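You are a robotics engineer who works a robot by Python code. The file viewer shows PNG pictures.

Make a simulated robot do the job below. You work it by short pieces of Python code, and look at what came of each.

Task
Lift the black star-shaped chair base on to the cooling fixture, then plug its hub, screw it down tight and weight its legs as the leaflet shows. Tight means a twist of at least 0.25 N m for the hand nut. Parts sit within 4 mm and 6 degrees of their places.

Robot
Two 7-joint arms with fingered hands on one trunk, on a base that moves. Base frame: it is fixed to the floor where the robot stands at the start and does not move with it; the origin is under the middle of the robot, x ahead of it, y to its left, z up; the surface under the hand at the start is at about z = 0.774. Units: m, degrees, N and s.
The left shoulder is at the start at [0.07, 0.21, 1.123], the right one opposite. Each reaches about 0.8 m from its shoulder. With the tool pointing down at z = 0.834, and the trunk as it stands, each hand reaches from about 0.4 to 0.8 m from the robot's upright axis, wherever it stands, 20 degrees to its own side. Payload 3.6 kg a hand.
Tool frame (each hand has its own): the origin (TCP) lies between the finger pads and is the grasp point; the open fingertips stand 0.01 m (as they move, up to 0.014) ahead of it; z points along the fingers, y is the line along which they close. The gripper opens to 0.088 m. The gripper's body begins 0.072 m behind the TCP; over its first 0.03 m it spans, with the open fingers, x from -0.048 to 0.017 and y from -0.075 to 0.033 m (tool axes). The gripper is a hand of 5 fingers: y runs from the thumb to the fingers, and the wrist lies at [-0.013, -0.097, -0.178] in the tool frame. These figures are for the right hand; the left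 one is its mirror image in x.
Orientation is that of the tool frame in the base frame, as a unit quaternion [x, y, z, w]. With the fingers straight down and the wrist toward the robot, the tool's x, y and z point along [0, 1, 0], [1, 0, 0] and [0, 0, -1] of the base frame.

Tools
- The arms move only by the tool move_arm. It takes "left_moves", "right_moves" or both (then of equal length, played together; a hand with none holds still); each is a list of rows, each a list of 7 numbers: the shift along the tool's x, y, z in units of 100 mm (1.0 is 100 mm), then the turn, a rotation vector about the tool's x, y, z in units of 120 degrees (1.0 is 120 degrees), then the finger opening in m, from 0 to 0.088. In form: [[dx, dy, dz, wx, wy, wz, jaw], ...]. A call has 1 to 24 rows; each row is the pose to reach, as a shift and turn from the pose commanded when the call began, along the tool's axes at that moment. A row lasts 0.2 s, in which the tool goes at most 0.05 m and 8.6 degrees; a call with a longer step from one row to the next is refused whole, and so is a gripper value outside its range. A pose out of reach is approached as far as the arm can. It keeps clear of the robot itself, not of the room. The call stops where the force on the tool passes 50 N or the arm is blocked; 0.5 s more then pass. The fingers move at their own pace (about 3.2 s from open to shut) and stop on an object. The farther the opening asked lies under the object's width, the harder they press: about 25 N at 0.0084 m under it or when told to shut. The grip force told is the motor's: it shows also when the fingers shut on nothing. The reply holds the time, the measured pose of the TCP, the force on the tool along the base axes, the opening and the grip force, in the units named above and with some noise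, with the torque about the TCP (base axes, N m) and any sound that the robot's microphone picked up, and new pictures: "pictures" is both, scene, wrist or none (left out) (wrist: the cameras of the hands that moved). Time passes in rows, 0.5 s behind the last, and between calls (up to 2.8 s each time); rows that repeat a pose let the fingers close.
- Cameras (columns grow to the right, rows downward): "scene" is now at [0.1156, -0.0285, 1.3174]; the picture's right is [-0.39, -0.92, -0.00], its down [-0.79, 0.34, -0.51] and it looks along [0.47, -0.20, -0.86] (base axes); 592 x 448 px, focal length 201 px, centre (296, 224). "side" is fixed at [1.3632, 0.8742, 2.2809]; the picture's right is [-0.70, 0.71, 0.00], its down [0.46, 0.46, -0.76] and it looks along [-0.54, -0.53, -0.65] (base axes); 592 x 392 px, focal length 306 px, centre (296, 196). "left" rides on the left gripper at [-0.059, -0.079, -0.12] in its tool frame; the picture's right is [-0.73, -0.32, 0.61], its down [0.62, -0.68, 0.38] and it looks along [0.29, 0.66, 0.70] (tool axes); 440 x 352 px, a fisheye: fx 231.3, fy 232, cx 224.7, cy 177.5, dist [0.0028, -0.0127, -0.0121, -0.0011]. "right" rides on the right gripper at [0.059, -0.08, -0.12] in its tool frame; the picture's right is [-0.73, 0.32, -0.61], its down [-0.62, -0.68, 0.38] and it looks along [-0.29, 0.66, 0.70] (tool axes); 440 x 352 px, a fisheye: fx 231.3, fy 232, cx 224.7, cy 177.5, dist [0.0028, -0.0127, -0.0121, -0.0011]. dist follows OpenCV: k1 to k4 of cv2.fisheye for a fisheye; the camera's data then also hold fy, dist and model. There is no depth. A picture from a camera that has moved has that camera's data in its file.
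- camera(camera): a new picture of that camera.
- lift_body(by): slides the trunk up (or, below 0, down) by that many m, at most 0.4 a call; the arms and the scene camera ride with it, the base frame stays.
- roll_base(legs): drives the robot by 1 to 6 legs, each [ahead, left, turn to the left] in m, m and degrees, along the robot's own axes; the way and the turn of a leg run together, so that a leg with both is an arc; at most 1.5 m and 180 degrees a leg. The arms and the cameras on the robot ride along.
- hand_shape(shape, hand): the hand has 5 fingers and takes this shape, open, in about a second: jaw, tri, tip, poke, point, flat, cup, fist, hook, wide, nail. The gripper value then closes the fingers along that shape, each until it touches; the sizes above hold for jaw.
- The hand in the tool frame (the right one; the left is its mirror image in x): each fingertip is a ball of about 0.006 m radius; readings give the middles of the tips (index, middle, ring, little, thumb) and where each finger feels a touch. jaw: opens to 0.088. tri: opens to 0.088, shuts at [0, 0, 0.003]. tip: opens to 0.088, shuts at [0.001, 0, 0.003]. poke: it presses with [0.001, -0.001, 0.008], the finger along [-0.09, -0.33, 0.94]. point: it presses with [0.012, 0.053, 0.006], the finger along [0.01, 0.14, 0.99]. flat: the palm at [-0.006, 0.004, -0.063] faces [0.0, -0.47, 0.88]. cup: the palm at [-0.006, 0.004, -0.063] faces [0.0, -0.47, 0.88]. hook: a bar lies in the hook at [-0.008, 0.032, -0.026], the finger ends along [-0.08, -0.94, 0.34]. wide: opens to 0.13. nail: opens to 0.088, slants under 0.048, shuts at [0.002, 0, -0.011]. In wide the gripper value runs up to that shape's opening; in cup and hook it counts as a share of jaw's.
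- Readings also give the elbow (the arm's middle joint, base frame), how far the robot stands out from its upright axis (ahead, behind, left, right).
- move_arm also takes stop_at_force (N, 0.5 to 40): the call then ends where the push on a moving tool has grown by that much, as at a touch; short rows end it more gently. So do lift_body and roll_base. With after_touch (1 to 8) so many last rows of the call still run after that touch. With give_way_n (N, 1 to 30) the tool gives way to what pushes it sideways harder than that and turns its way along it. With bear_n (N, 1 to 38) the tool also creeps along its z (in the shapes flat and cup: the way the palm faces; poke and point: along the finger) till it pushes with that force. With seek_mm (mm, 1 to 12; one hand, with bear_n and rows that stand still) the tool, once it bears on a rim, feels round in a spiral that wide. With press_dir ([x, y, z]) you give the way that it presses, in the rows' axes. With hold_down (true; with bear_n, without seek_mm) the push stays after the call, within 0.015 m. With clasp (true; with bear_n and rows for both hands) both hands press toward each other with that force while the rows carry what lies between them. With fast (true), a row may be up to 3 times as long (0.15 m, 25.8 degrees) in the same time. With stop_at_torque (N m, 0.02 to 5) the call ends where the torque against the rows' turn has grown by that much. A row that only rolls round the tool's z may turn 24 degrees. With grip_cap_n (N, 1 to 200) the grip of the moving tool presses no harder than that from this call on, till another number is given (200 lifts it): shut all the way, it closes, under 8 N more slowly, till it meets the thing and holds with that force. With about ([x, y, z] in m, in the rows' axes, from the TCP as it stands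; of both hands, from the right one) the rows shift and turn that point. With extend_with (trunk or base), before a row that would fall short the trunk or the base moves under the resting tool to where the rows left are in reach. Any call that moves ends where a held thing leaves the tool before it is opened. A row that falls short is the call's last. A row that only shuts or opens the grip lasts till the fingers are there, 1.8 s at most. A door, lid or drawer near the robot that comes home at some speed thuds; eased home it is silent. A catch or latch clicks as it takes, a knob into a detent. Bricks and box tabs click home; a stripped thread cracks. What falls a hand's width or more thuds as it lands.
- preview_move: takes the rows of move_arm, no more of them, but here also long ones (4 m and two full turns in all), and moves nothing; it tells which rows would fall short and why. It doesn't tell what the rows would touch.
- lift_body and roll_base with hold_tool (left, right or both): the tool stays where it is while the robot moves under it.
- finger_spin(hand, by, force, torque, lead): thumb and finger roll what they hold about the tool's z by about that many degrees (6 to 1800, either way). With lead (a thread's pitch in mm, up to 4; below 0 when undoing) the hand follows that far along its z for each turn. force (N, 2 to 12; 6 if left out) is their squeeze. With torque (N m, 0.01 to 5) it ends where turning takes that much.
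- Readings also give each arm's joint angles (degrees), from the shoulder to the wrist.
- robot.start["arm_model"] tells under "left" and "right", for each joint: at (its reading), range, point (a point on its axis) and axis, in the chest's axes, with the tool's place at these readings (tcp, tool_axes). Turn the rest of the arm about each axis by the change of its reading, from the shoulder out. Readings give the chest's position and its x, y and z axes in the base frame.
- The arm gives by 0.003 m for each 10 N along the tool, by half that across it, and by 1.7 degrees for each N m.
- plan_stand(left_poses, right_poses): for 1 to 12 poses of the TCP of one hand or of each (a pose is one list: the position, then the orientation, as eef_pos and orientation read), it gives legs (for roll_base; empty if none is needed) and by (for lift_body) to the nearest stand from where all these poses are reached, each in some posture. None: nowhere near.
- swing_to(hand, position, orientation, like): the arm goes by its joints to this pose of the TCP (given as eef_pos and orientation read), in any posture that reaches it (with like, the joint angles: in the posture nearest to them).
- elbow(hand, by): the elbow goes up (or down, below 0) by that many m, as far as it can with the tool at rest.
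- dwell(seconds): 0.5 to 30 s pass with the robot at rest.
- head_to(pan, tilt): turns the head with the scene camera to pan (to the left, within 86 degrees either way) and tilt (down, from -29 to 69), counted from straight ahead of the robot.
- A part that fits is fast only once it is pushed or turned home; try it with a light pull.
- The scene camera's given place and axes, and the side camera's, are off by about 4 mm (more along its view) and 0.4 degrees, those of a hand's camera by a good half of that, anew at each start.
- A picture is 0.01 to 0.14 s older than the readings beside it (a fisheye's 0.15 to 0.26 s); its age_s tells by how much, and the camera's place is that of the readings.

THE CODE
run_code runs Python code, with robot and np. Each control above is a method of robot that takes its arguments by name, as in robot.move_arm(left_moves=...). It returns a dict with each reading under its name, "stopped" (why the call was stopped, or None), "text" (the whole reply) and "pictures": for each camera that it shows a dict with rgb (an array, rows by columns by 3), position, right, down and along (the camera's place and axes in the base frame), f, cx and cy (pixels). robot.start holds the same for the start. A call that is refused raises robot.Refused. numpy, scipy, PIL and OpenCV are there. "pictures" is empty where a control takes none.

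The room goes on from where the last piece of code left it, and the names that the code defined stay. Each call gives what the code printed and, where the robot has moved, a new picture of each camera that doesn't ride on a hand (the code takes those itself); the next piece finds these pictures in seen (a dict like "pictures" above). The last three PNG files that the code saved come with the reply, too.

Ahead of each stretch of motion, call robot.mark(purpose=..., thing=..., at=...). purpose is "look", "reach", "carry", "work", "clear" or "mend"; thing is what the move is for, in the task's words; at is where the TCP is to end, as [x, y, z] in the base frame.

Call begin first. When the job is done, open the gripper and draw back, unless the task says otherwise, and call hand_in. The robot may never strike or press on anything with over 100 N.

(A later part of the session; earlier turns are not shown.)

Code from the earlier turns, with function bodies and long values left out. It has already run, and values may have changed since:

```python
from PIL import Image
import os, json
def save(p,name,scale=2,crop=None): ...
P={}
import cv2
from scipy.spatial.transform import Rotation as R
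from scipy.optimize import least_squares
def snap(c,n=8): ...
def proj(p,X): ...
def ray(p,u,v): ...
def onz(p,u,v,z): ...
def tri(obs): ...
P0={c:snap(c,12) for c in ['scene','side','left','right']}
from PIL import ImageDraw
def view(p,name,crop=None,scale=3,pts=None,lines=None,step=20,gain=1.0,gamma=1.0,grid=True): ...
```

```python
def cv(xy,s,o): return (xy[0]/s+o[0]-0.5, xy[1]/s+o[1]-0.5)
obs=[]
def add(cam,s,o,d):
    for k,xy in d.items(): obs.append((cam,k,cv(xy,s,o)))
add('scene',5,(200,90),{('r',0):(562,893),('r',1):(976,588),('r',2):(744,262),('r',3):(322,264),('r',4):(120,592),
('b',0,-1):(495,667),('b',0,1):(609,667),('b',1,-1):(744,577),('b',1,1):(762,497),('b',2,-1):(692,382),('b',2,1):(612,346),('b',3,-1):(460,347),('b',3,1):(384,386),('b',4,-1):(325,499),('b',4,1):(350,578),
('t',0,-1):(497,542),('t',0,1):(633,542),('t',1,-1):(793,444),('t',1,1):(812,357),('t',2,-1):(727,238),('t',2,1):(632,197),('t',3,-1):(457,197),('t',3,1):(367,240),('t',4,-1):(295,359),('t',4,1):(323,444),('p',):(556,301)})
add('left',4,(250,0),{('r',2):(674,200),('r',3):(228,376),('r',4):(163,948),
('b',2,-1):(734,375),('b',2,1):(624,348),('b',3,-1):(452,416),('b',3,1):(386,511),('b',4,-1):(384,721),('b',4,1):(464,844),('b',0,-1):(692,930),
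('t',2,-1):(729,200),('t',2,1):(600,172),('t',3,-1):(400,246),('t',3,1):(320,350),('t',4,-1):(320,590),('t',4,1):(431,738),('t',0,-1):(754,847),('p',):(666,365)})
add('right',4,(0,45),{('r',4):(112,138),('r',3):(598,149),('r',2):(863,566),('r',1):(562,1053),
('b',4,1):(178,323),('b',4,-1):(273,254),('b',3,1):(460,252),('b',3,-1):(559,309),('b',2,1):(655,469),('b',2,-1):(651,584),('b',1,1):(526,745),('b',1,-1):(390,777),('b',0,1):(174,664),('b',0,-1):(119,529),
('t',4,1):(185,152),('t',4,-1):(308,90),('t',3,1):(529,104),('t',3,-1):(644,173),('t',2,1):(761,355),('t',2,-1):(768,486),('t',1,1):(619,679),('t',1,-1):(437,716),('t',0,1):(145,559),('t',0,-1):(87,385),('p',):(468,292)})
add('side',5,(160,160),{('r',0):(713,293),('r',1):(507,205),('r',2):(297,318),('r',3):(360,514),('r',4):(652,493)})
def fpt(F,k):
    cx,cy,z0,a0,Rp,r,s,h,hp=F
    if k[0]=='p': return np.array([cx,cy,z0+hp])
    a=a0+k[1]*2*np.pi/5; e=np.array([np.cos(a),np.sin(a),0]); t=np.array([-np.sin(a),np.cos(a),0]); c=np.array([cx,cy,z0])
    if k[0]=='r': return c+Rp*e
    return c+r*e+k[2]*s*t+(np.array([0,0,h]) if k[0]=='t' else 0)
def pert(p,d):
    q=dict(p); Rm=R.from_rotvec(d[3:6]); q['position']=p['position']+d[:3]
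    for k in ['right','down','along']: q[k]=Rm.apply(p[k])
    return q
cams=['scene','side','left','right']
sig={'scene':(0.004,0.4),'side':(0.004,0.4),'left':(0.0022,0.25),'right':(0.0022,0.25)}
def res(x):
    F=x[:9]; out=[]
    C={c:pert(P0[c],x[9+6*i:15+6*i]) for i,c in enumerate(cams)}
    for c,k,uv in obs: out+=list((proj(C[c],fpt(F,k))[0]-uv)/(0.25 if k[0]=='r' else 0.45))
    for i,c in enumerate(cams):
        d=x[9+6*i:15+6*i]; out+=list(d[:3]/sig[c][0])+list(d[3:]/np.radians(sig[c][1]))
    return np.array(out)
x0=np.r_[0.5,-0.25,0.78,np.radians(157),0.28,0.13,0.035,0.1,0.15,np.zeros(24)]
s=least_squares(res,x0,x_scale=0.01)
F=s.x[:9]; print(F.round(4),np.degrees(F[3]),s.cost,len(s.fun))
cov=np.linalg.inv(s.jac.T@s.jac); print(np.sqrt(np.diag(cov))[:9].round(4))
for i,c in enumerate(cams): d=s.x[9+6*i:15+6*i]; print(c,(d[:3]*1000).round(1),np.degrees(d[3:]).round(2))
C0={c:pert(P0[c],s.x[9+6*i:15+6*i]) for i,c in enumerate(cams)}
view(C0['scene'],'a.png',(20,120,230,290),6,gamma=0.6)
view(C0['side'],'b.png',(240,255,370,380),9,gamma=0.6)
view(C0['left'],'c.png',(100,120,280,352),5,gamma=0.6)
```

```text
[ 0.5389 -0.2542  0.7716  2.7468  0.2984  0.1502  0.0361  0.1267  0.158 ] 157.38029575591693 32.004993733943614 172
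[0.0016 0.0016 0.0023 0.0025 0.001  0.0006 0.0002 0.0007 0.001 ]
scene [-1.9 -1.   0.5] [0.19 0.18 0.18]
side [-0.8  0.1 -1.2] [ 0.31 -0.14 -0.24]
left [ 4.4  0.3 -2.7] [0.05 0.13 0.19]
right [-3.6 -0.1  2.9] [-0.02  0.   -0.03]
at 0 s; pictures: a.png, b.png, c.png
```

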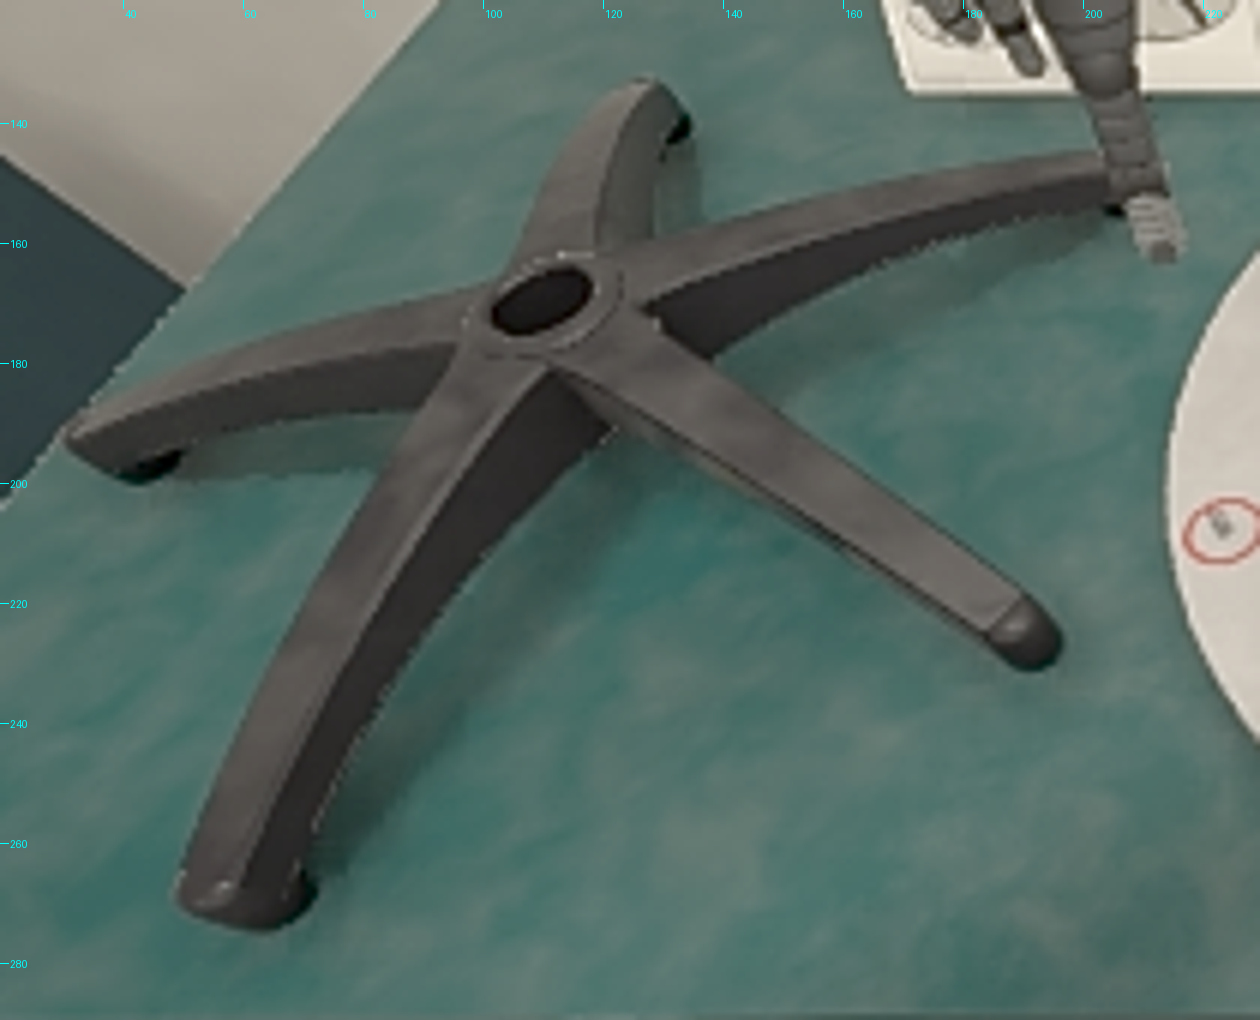

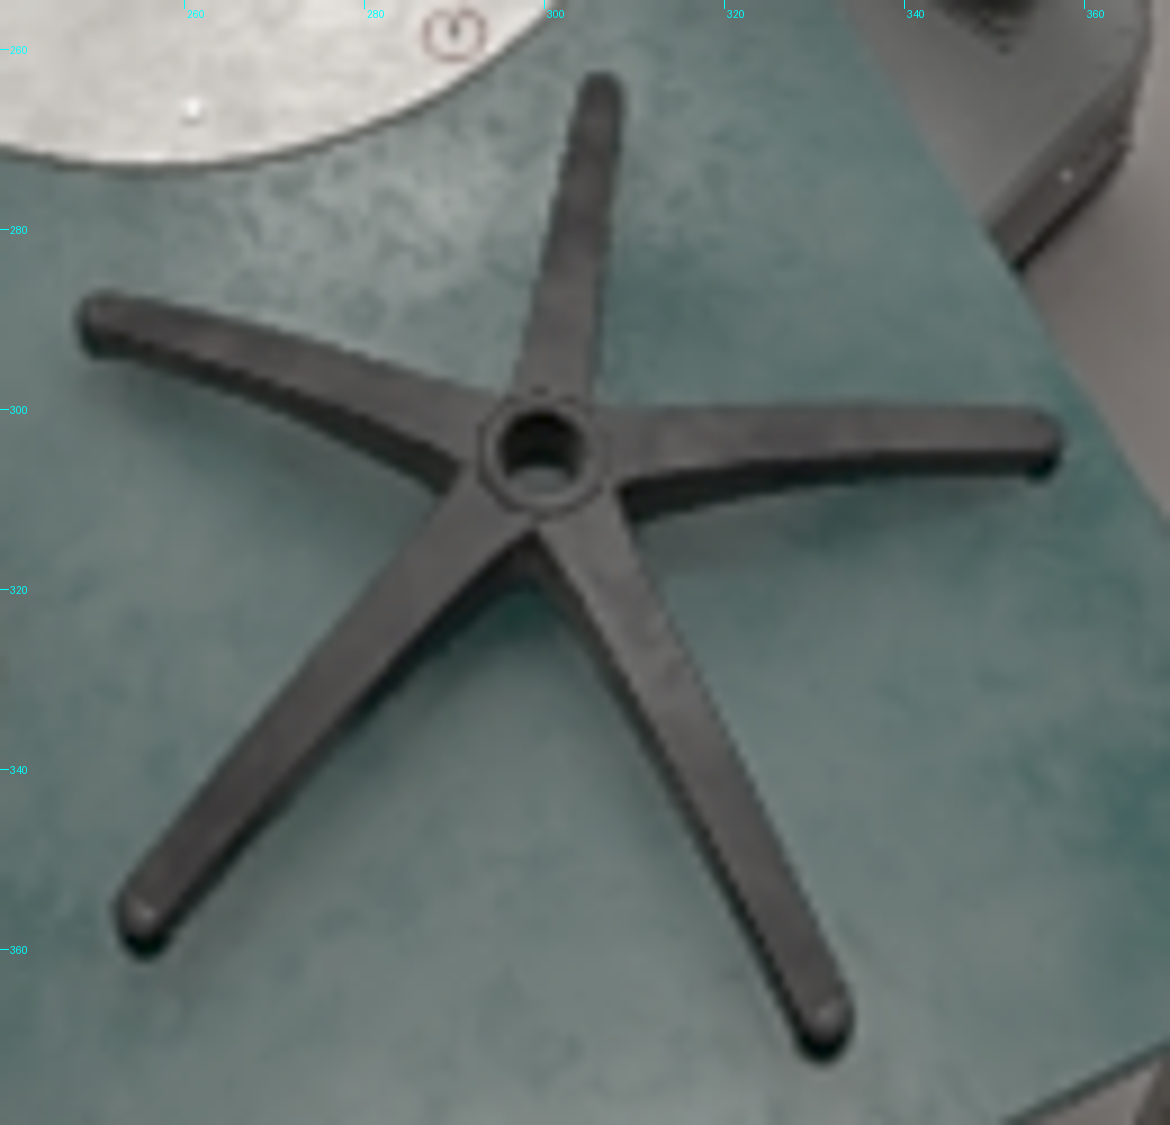

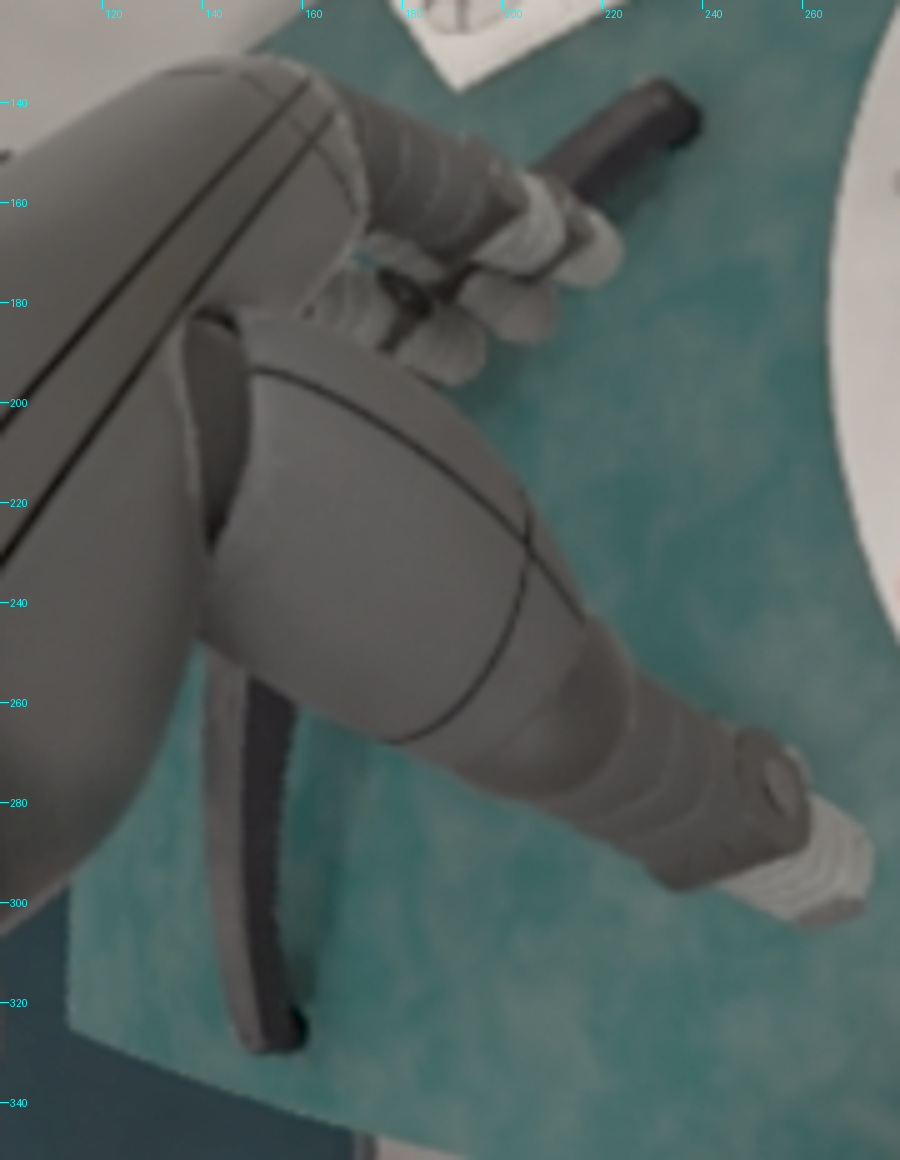

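```python
np.set_printoptions(suppress=True,precision=4,linewidth=160)
S=C0['scene'];D=C0['side'];L=C0['left'];Rr=C0['right']
sc=lambda xy:(S,*cv(xy,6,(20,120))); sd=lambda xy:(D,*cv(xy,9,(240,255))); lf=lambda xy:(L,*cv(xy,5,(100,120)))
print('hub',tri([sc((541,301)),sd((541,451))]))
print('crotch A-B',tri([sc((552,365)),sd((594,405))]))
print('crotch ',tri([sc((640,308)),sd((507,398))]))
print('crotch ',tri([sc((458,343)),sd((618,485))]))
print('tip near',tri([sc((212,880)),sd((1037,430))]))
print('tip right',tri([sc((1015,622)),sd((601,92))]))
print('tip left',tri([sc((85,428)),sd((823,1008))]))
print('tip far',tri([sc((642,86)),sd((143,907))]))
print('tip farright',tri([lf((650,92)),sd((104,312))]))
print('foot far',tri([sc((674,129)),sd((145,934))]))
print('foot left',tri([sc((152,464)),sd((822,1036))]))
sc=lambda xy:(S,*cv(xy,2.5,(0,0))); sd=lambda xy:(D,*cv(xy,5,(160,160))); lf=lambda xy:(L,*cv(xy,2.5,(0,0))); rt=lambda xy:(Rr,*cv(xy,2.5,(0,0)))
print('table corner near left',tri([lf((284,812)),sd((1187,987))]))
print('leaflet bl',tri([lf((480,345)),sd((394,853)),sc((429,338)),rt((299,27))]))
print('leaflet br',tri([lf((760,199)),sd((303,527)),sc((669,338)),rt((418,209))]))
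print('leaflet tr',tri([sd((121,430)),sc((653,113)),rt((620,65))]))
print('leaflet tl',tri([sd((186,782)),lf((354,168))]))
for nm,o in [('nl',sd((1187,987))),('nr',sd((596,60))),('fr',sd((52,192))),('fl',sc((258,272))),('n1',sc((0,726))),('n2',sc((850,718)))]:
    print(nm,onz(*o,0.765))
view(S,'a.png',(270,90,420,155),10)
view(S,'b.png',(410,165,500,255),12)
view(D,'c.png',(170,165,290,280),10)
```

```text
hub (array([0.7778, 0.3307, 0.8602]), [array([-0.06,  0.08]), array([-0.04, -0.03])])
crotch A-B (array([0.7342, 0.3293, 0.8536]), [array([-0.33,  0.28]), array([-0.21, -0.07])])
crotch  (array([0.7644, 0.2898, 0.8507]), [array([-0.31,  0.28]), array([-0.22, -0.08])])
crotch  (array([0.763 , 0.3724, 0.8581]), [array([-0.76,  0.57]), array([-0.5 , -0.12])])
tip near (array([0.535 , 0.5039, 0.7916]), [array([ 0.32, -0.2 ]), array([ 0.16, -0.02])])
tip right (array([0.5365, 0.1535, 0.786 ]), [array([-0.17,  0.19]), array([-0.1 , -0.04])])
tip left (array([0.8678, 0.6157, 0.7925]), [array([ 0.24, -0.1 ]), array([ 0.16, -0.  ])])
tip far (array([1.0767, 0.3318, 0.7914]), [array([-0.5 ,  0.47]), array([-0.54, -0.25])])
tip farright (array([0.8712, 0.0476, 0.7915]), [array([-0.39,  1.4 ]), array([-0.62, -0.3 ])])
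foot far (array([1.0775, 0.3322, 0.7577]), [array([-0.21,  0.22]), array([-0.23, -0.12])])
foot left (array([0.8681, 0.6165, 0.7583]), [array([-0.31,  0.21]), array([-0.22, -0.04])])
table corner near left (array([0.6052, 0.8044, 0.7562]), [array([-0.02,  0.02]), array([ 0.01, -0.  ])])
leaflet bl (array([1.0526, 0.1691, 0.7603]), [array([-0.17, -0.12]), array([-0.07,  0.06]), array([ 0.33, -0.07]), array([-0.43, -0.  ])])
leaflet br (array([ 0.8868, -0.2185,  0.7642]), [array([ 0.74, -0.24]), array([0.41, 0.46]), array([ 0.2 , -0.75]), array([-0.21, -0.11])])
leaflet tr (array([ 1.0295, -0.2751,  1.0221]), [array([0.07, 0.02]), array([-0.08, -0.59]), array([-0.33,  0.34])])
leaflet tl (array([1.1935, 0.1133, 1.0243]), [array([-0.18, -0.16]), array([-0.07,  0.31])])
nl [0.6094 0.8049 0.765 ]
nr [ 0.0015 -0.6551  0.765 ]
fr [ 0.7966 -0.9922  0.765 ]
fl [1.388  0.4564 0.765 ]
n1 [0.5375 0.6571 0.765 ]
n2 [ 0.1896 -0.1875  0.765 ]
at 0 s; pictures: a.png, b.png, c.png
```

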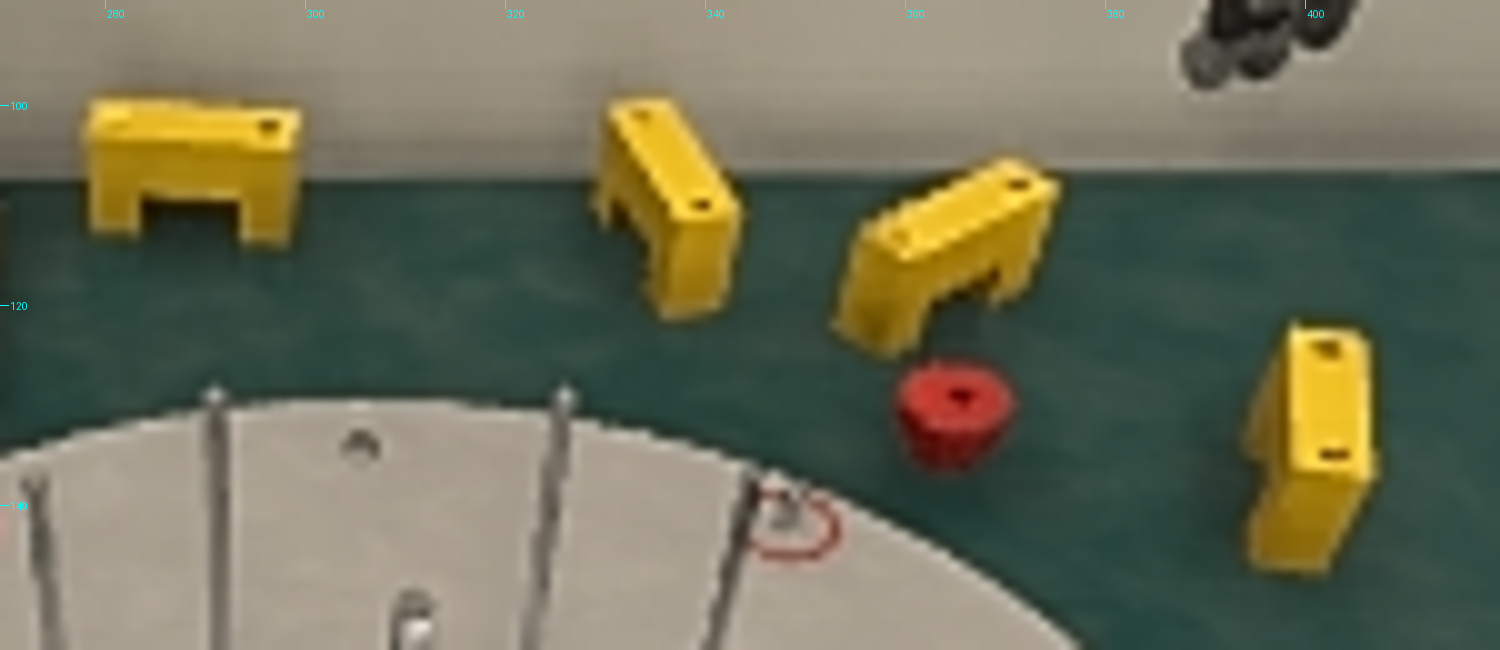

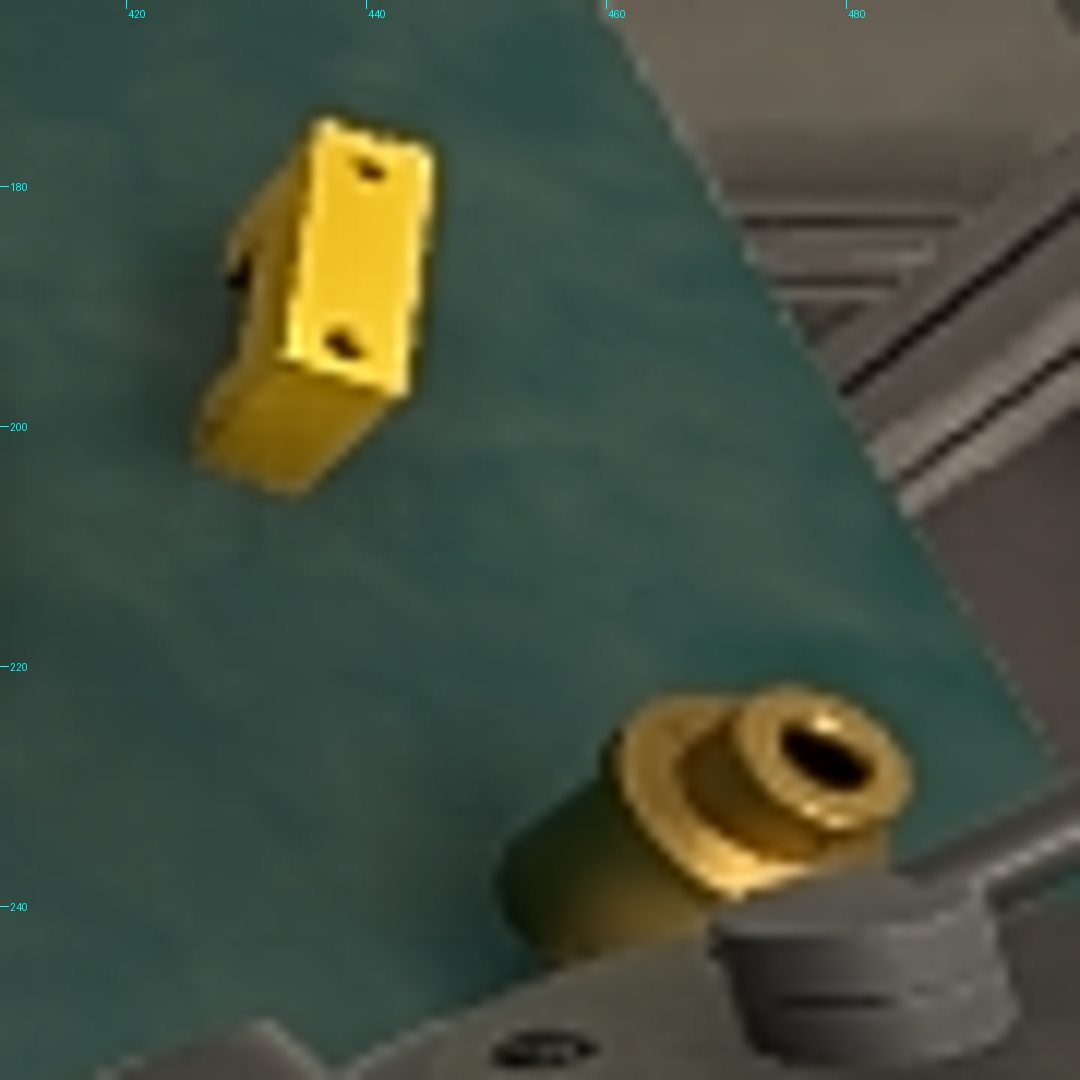

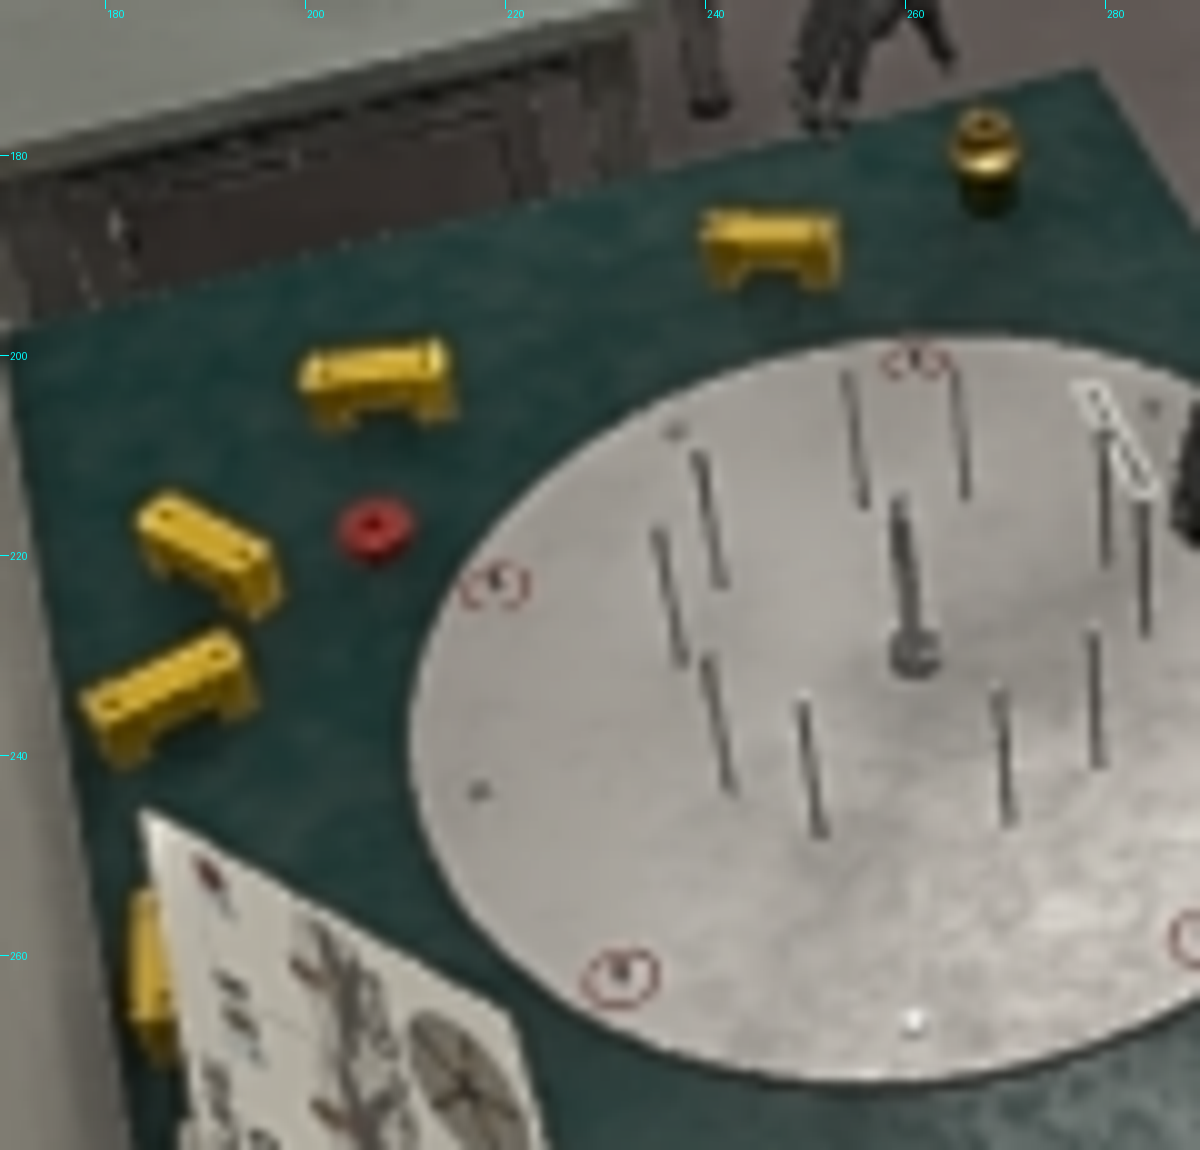

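```python
sa=lambda xy:(S,*cv(xy,10,(270,90))); sb=lambda xy:(S,*cv(xy,12,(410,165))); sd=lambda xy:(D,*cv(xy,10,(170,165)))
lf=lambda xy:(L,*cv(xy,4,(250,0))); rt=lambda xy:(Rr,*cv(xy,4,(0,45)))
W={}
W[1]=[tri([sa((118,120)),lf((197,125)),rt((884,153))]),tri([sa((268,126)),rt((923,217))])]
W[2]=[tri([sa((641,115)),sd((110,705)),lf((455,23))]),tri([sa((700,205)),sd((215,654)),lf((510,48))])]
W[3]=[tri([sa((1018,184)),sd((166,515))]),tri([sa((900,237)),sd((243,553))])]
W[4]=[tri([sa((1326,347)),sd((325,370))]),tri([sa((1335,454)),sd((420,360))])]
W[5]=[tri([sb((369,169)),sd((724,228)),rt((918,1161))]),tri([sb((343,344)),sd((818,231)),rt((809,1211))])]
for k,(a,b) in W.items():
    d=a[0]-b[0]; print(k,a,b,'mid',(a[0]+b[0])/2,np.linalg.norm(d),np.degrees(np.arctan2(d[1],d[0])))
print('nut',tri([sa((957,399)),sd((375,525))]))
print('plug',tri([sb((824,757)),sd((984,125))]))
def ortho(p,z,x0,x1,y0,y1,res,gamma=1.0):
    xs=np.arange(x1,x0,-res); ys=np.arange(y1,y0,-res)
    X,Y=np.meshgrid(xs,ys,indexing='ij'); uv=proj(p,np.stack([X.ravel(),Y.ravel(),np.full(X.size,z)],-1)).astype(np.float32)
    a=cv2.remap(p['rgb'],uv[:,0].reshape(X.shape),uv[:,1].reshape(X.shape),cv2.INTER_CUBIC)
    return (255*(a/255.)**gamma).astype(np.uint8)
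Image.fromarray(ortho(D,0.77,-0.5,1.5,-1.3,1.1,0.002)).save('a.png')
c=tri([sb((824,757)),sd((984,125))])[0]
Image.fromarray(ortho(S,c[2],c[0]-0.06,c[0]+0.06,c[1]-0.05,c[1]+0.12,0.0002,0.6)).save('b.png')
view(D,'c.png',(130,60,450,392),3.5,gamma=0.7)
```

```text
1 (array([ 1.038 , -0.3425,  0.8023]), [array([-0.25, -0.2 ]), array([ 0.17, -0.13]), array([-0.18,  0.26])]) (array([ 0.9994, -0.4035,  0.8053]), [array([-0.02, -0.1 ]), array([-0.1 ,  0.09])]) mid [ 1.0187 -0.373   0.8038] 0.07223282738515306 57.663944709178836
2 (array([ 0.9403, -0.5693,  0.8024]), [array([0.33, 0.37]), array([ 0.03, -0.16]), array([-0.76, -0.06])]) (array([ 0.8704, -0.5598,  0.8022]), [array([-0.03, -0.29]), array([-0.01, -0.03]), array([0.26, 0.4 ])]) mid [ 0.9053 -0.5646  0.8023] 0.07051142575839729 -7.811037737078927
3 (array([ 0.8253, -0.6975,  0.8024]), [array([-0.2 ,  0.19]), array([-0.04, -0.13])]) (array([ 0.809 , -0.6253,  0.8042]), [array([-0.05,  0.04]), array([ 0.01, -0.03])]) mid [ 0.8172 -0.6614  0.8033] 0.07400036131739009 -77.22317337160327
4 (array([ 0.6691, -0.7448,  0.8049]), [array([-0.22,  0.17]), array([-0.02, -0.12])]) (array([ 0.6137, -0.7085,  0.8013]), [array([-0.12,  0.08]), array([ 0.  , -0.06])]) mid [ 0.6414 -0.7267  0.8031] 0.06632327148442356 -33.189795759646245
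5 (array([ 0.3685, -0.6706,  0.8044]), [array([-0.18,  0.15]), array([-0.15, -0.24]), array([-0.73, -0.17])]) (array([ 0.3213, -0.617 ,  0.8049]), [array([-0.25,  0.23]), array([-0.18, -0.25]), array([-0.74, -0.2 ])]) mid [ 0.3449 -0.6438  0.8047] 0.071517869197333 -48.6181349552349
nut (array([ 0.7232, -0.6055,  0.7843]), [array([-0.19,  0.17]), array([-0.04, -0.12])])
plug (array([ 0.1716, -0.5929,  0.8367]), [array([-0.85,  0.34]), array([-0.07, -0.23])])
at 0 s; pictures: a.png, b.png, c.png
```

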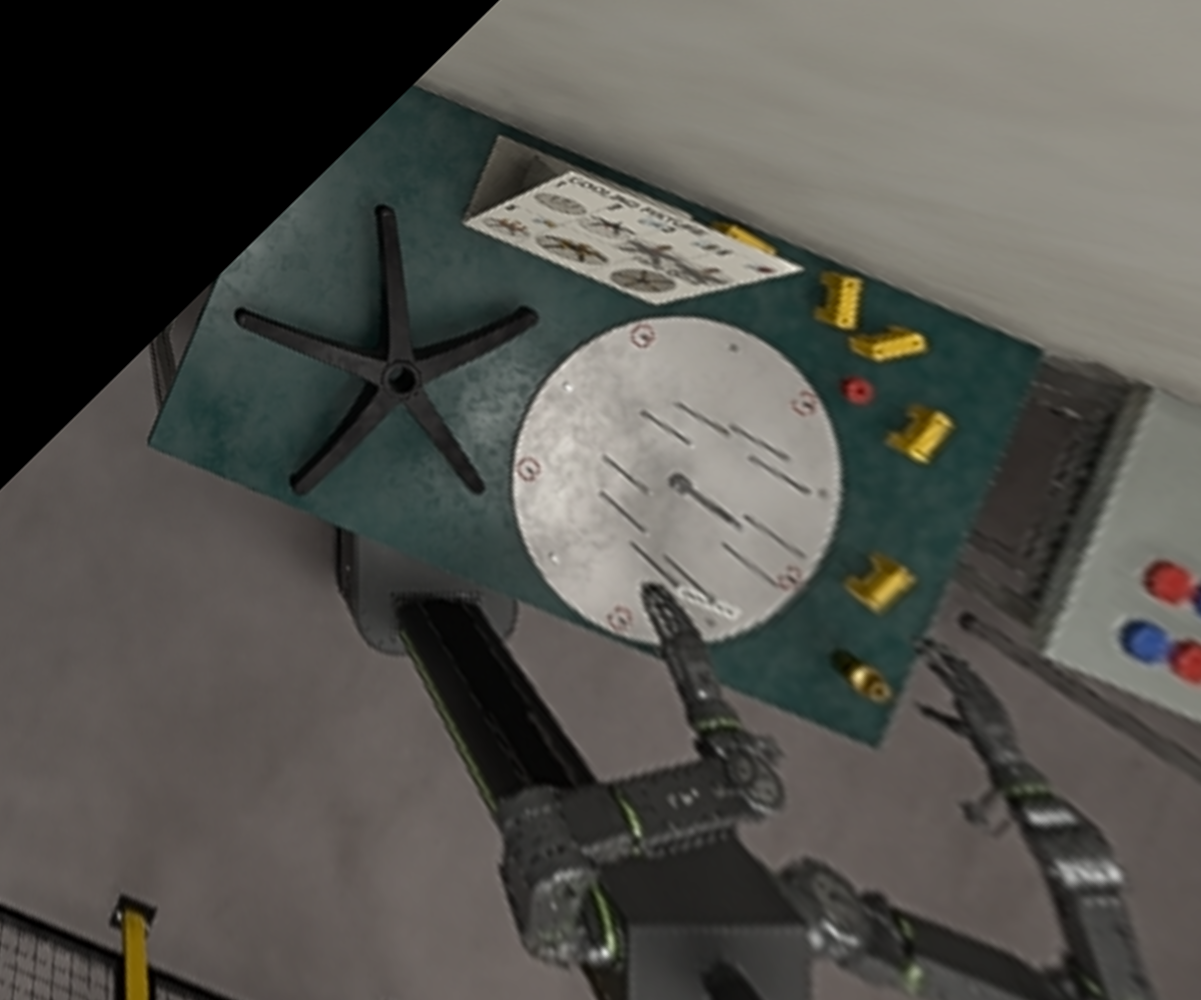

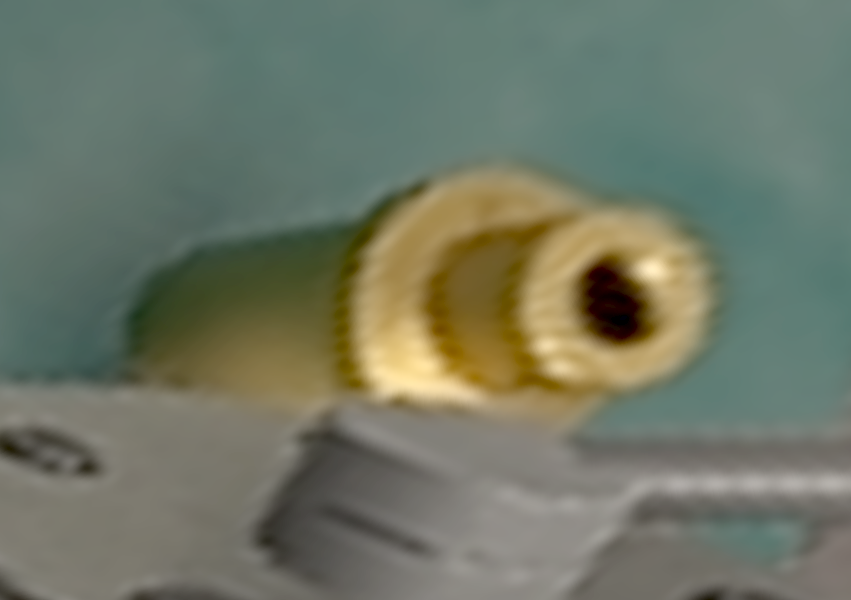

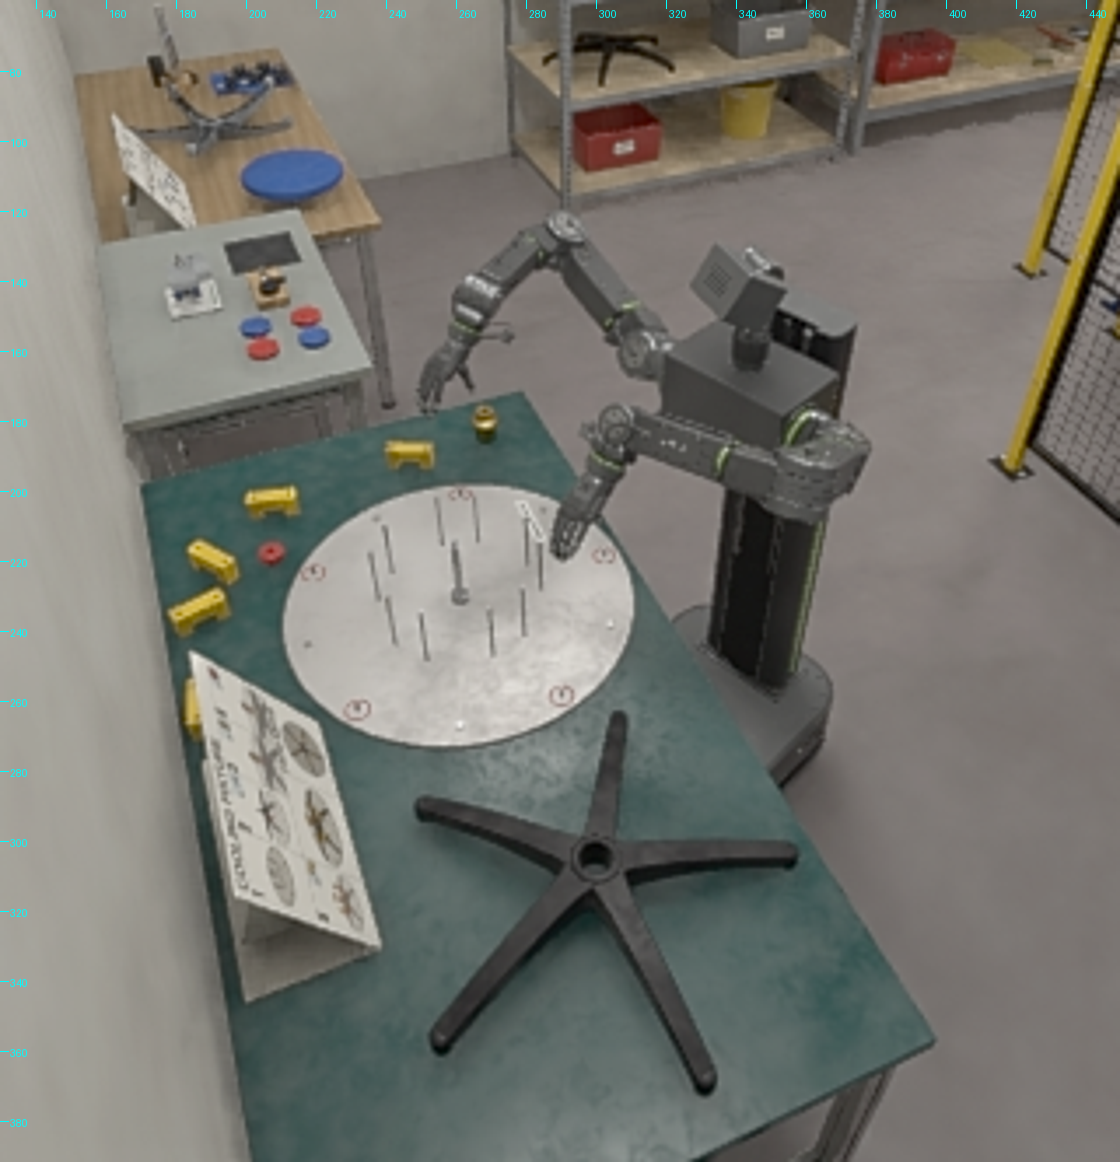

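```python
HUB=np.array([0.7775,0.3305,0.8602]); A_ch=np.radians(0.35)
def e_(a): return np.array([np.cos(a),np.sin(a),0.])
def t_(a): return np.array([-np.sin(a),np.cos(a),0.])
Z=np.array([0,0,1.])
def planeimg(p,o,ex,ey,xr,yr,res,gamma=0.6,tick=0.01):
    xs=np.arange(xr[0],xr[1],res); ys=np.arange(yr[1],yr[0],-res)
    Y,X=np.meshgrid(ys,xs,indexing='ij'); pts=o+X.ravel()[:,None]*ex+Y.ravel()[:,None]*ey
    uv=proj(p,pts).astype(np.float32)
    a=cv2.remap(p['rgb'],uv[:,0].reshape(X.shape),uv[:,1].reshape(X.shape),cv2.INTER_CUBIC)
    im=Image.fromarray((255*(a/255.)**gamma).astype(np.uint8)); d=ImageDraw.Draw(im)
    for x in np.arange(np.ceil(xr[0]/tick)*tick,xr[1],tick):
        d.text(((x-xr[0])/res+1,1),'%d'%round(x*1000),fill=(255,255,0))
        for y in np.arange(np.ceil(yr[0]/tick)*tick,yr[1],tick):
            u,v=(x-xr[0])/res,(yr[1]-y)/res; d.rectangle([u-0.5,v-0.5,u+0.5,v+0.5],fill=(0,255,255))
    for y in np.arange(np.ceil(yr[0]/tick)*tick,yr[1],tick): d.text((1,(yr[1]-y)/res-5),'%d'%round(y*1000),fill=(255,255,0))
    return im
a=A_ch+np.radians(144); H0=np.array([HUB[0],HUB[1],0])
i1=planeimg(S,H0+0.0265*t_(a),e_(a)-0.042*t_(a),Z,(0,0.33),(0.74,0.88),0.00025,tick=0.02)
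a=A_ch+np.radians(288)
i2=planeimg(S,H0-0.0265*t_(a),e_(a)+0.042*t_(a),Z,(0,0.33),(0.74,0.88),0.00025,tick=0.02)
im=Image.new('RGB',(i1.width,i1.height*2)); im.paste(i1,(0,0)); im.paste(i2,(0,i1.height)); im.save('a.png')
a=A_ch+np.radians(216)
planeimg(S,H0+Z*0.868,e_(a)-0.22*Z,t_(a),(-0.06,0.33),(-0.06,0.06),0.0003,tick=0.02).save('b.png')
planeimg(D,np.array([0,0.08,0]),np.array([-1.,0,0]),Z,(-0.4,0.4),(0,1.4),0.0013,tick=0.1,gamma=0.5).save('c.png')
```

```text
at 0 s; pictures: a.png, b.png, c.png
```

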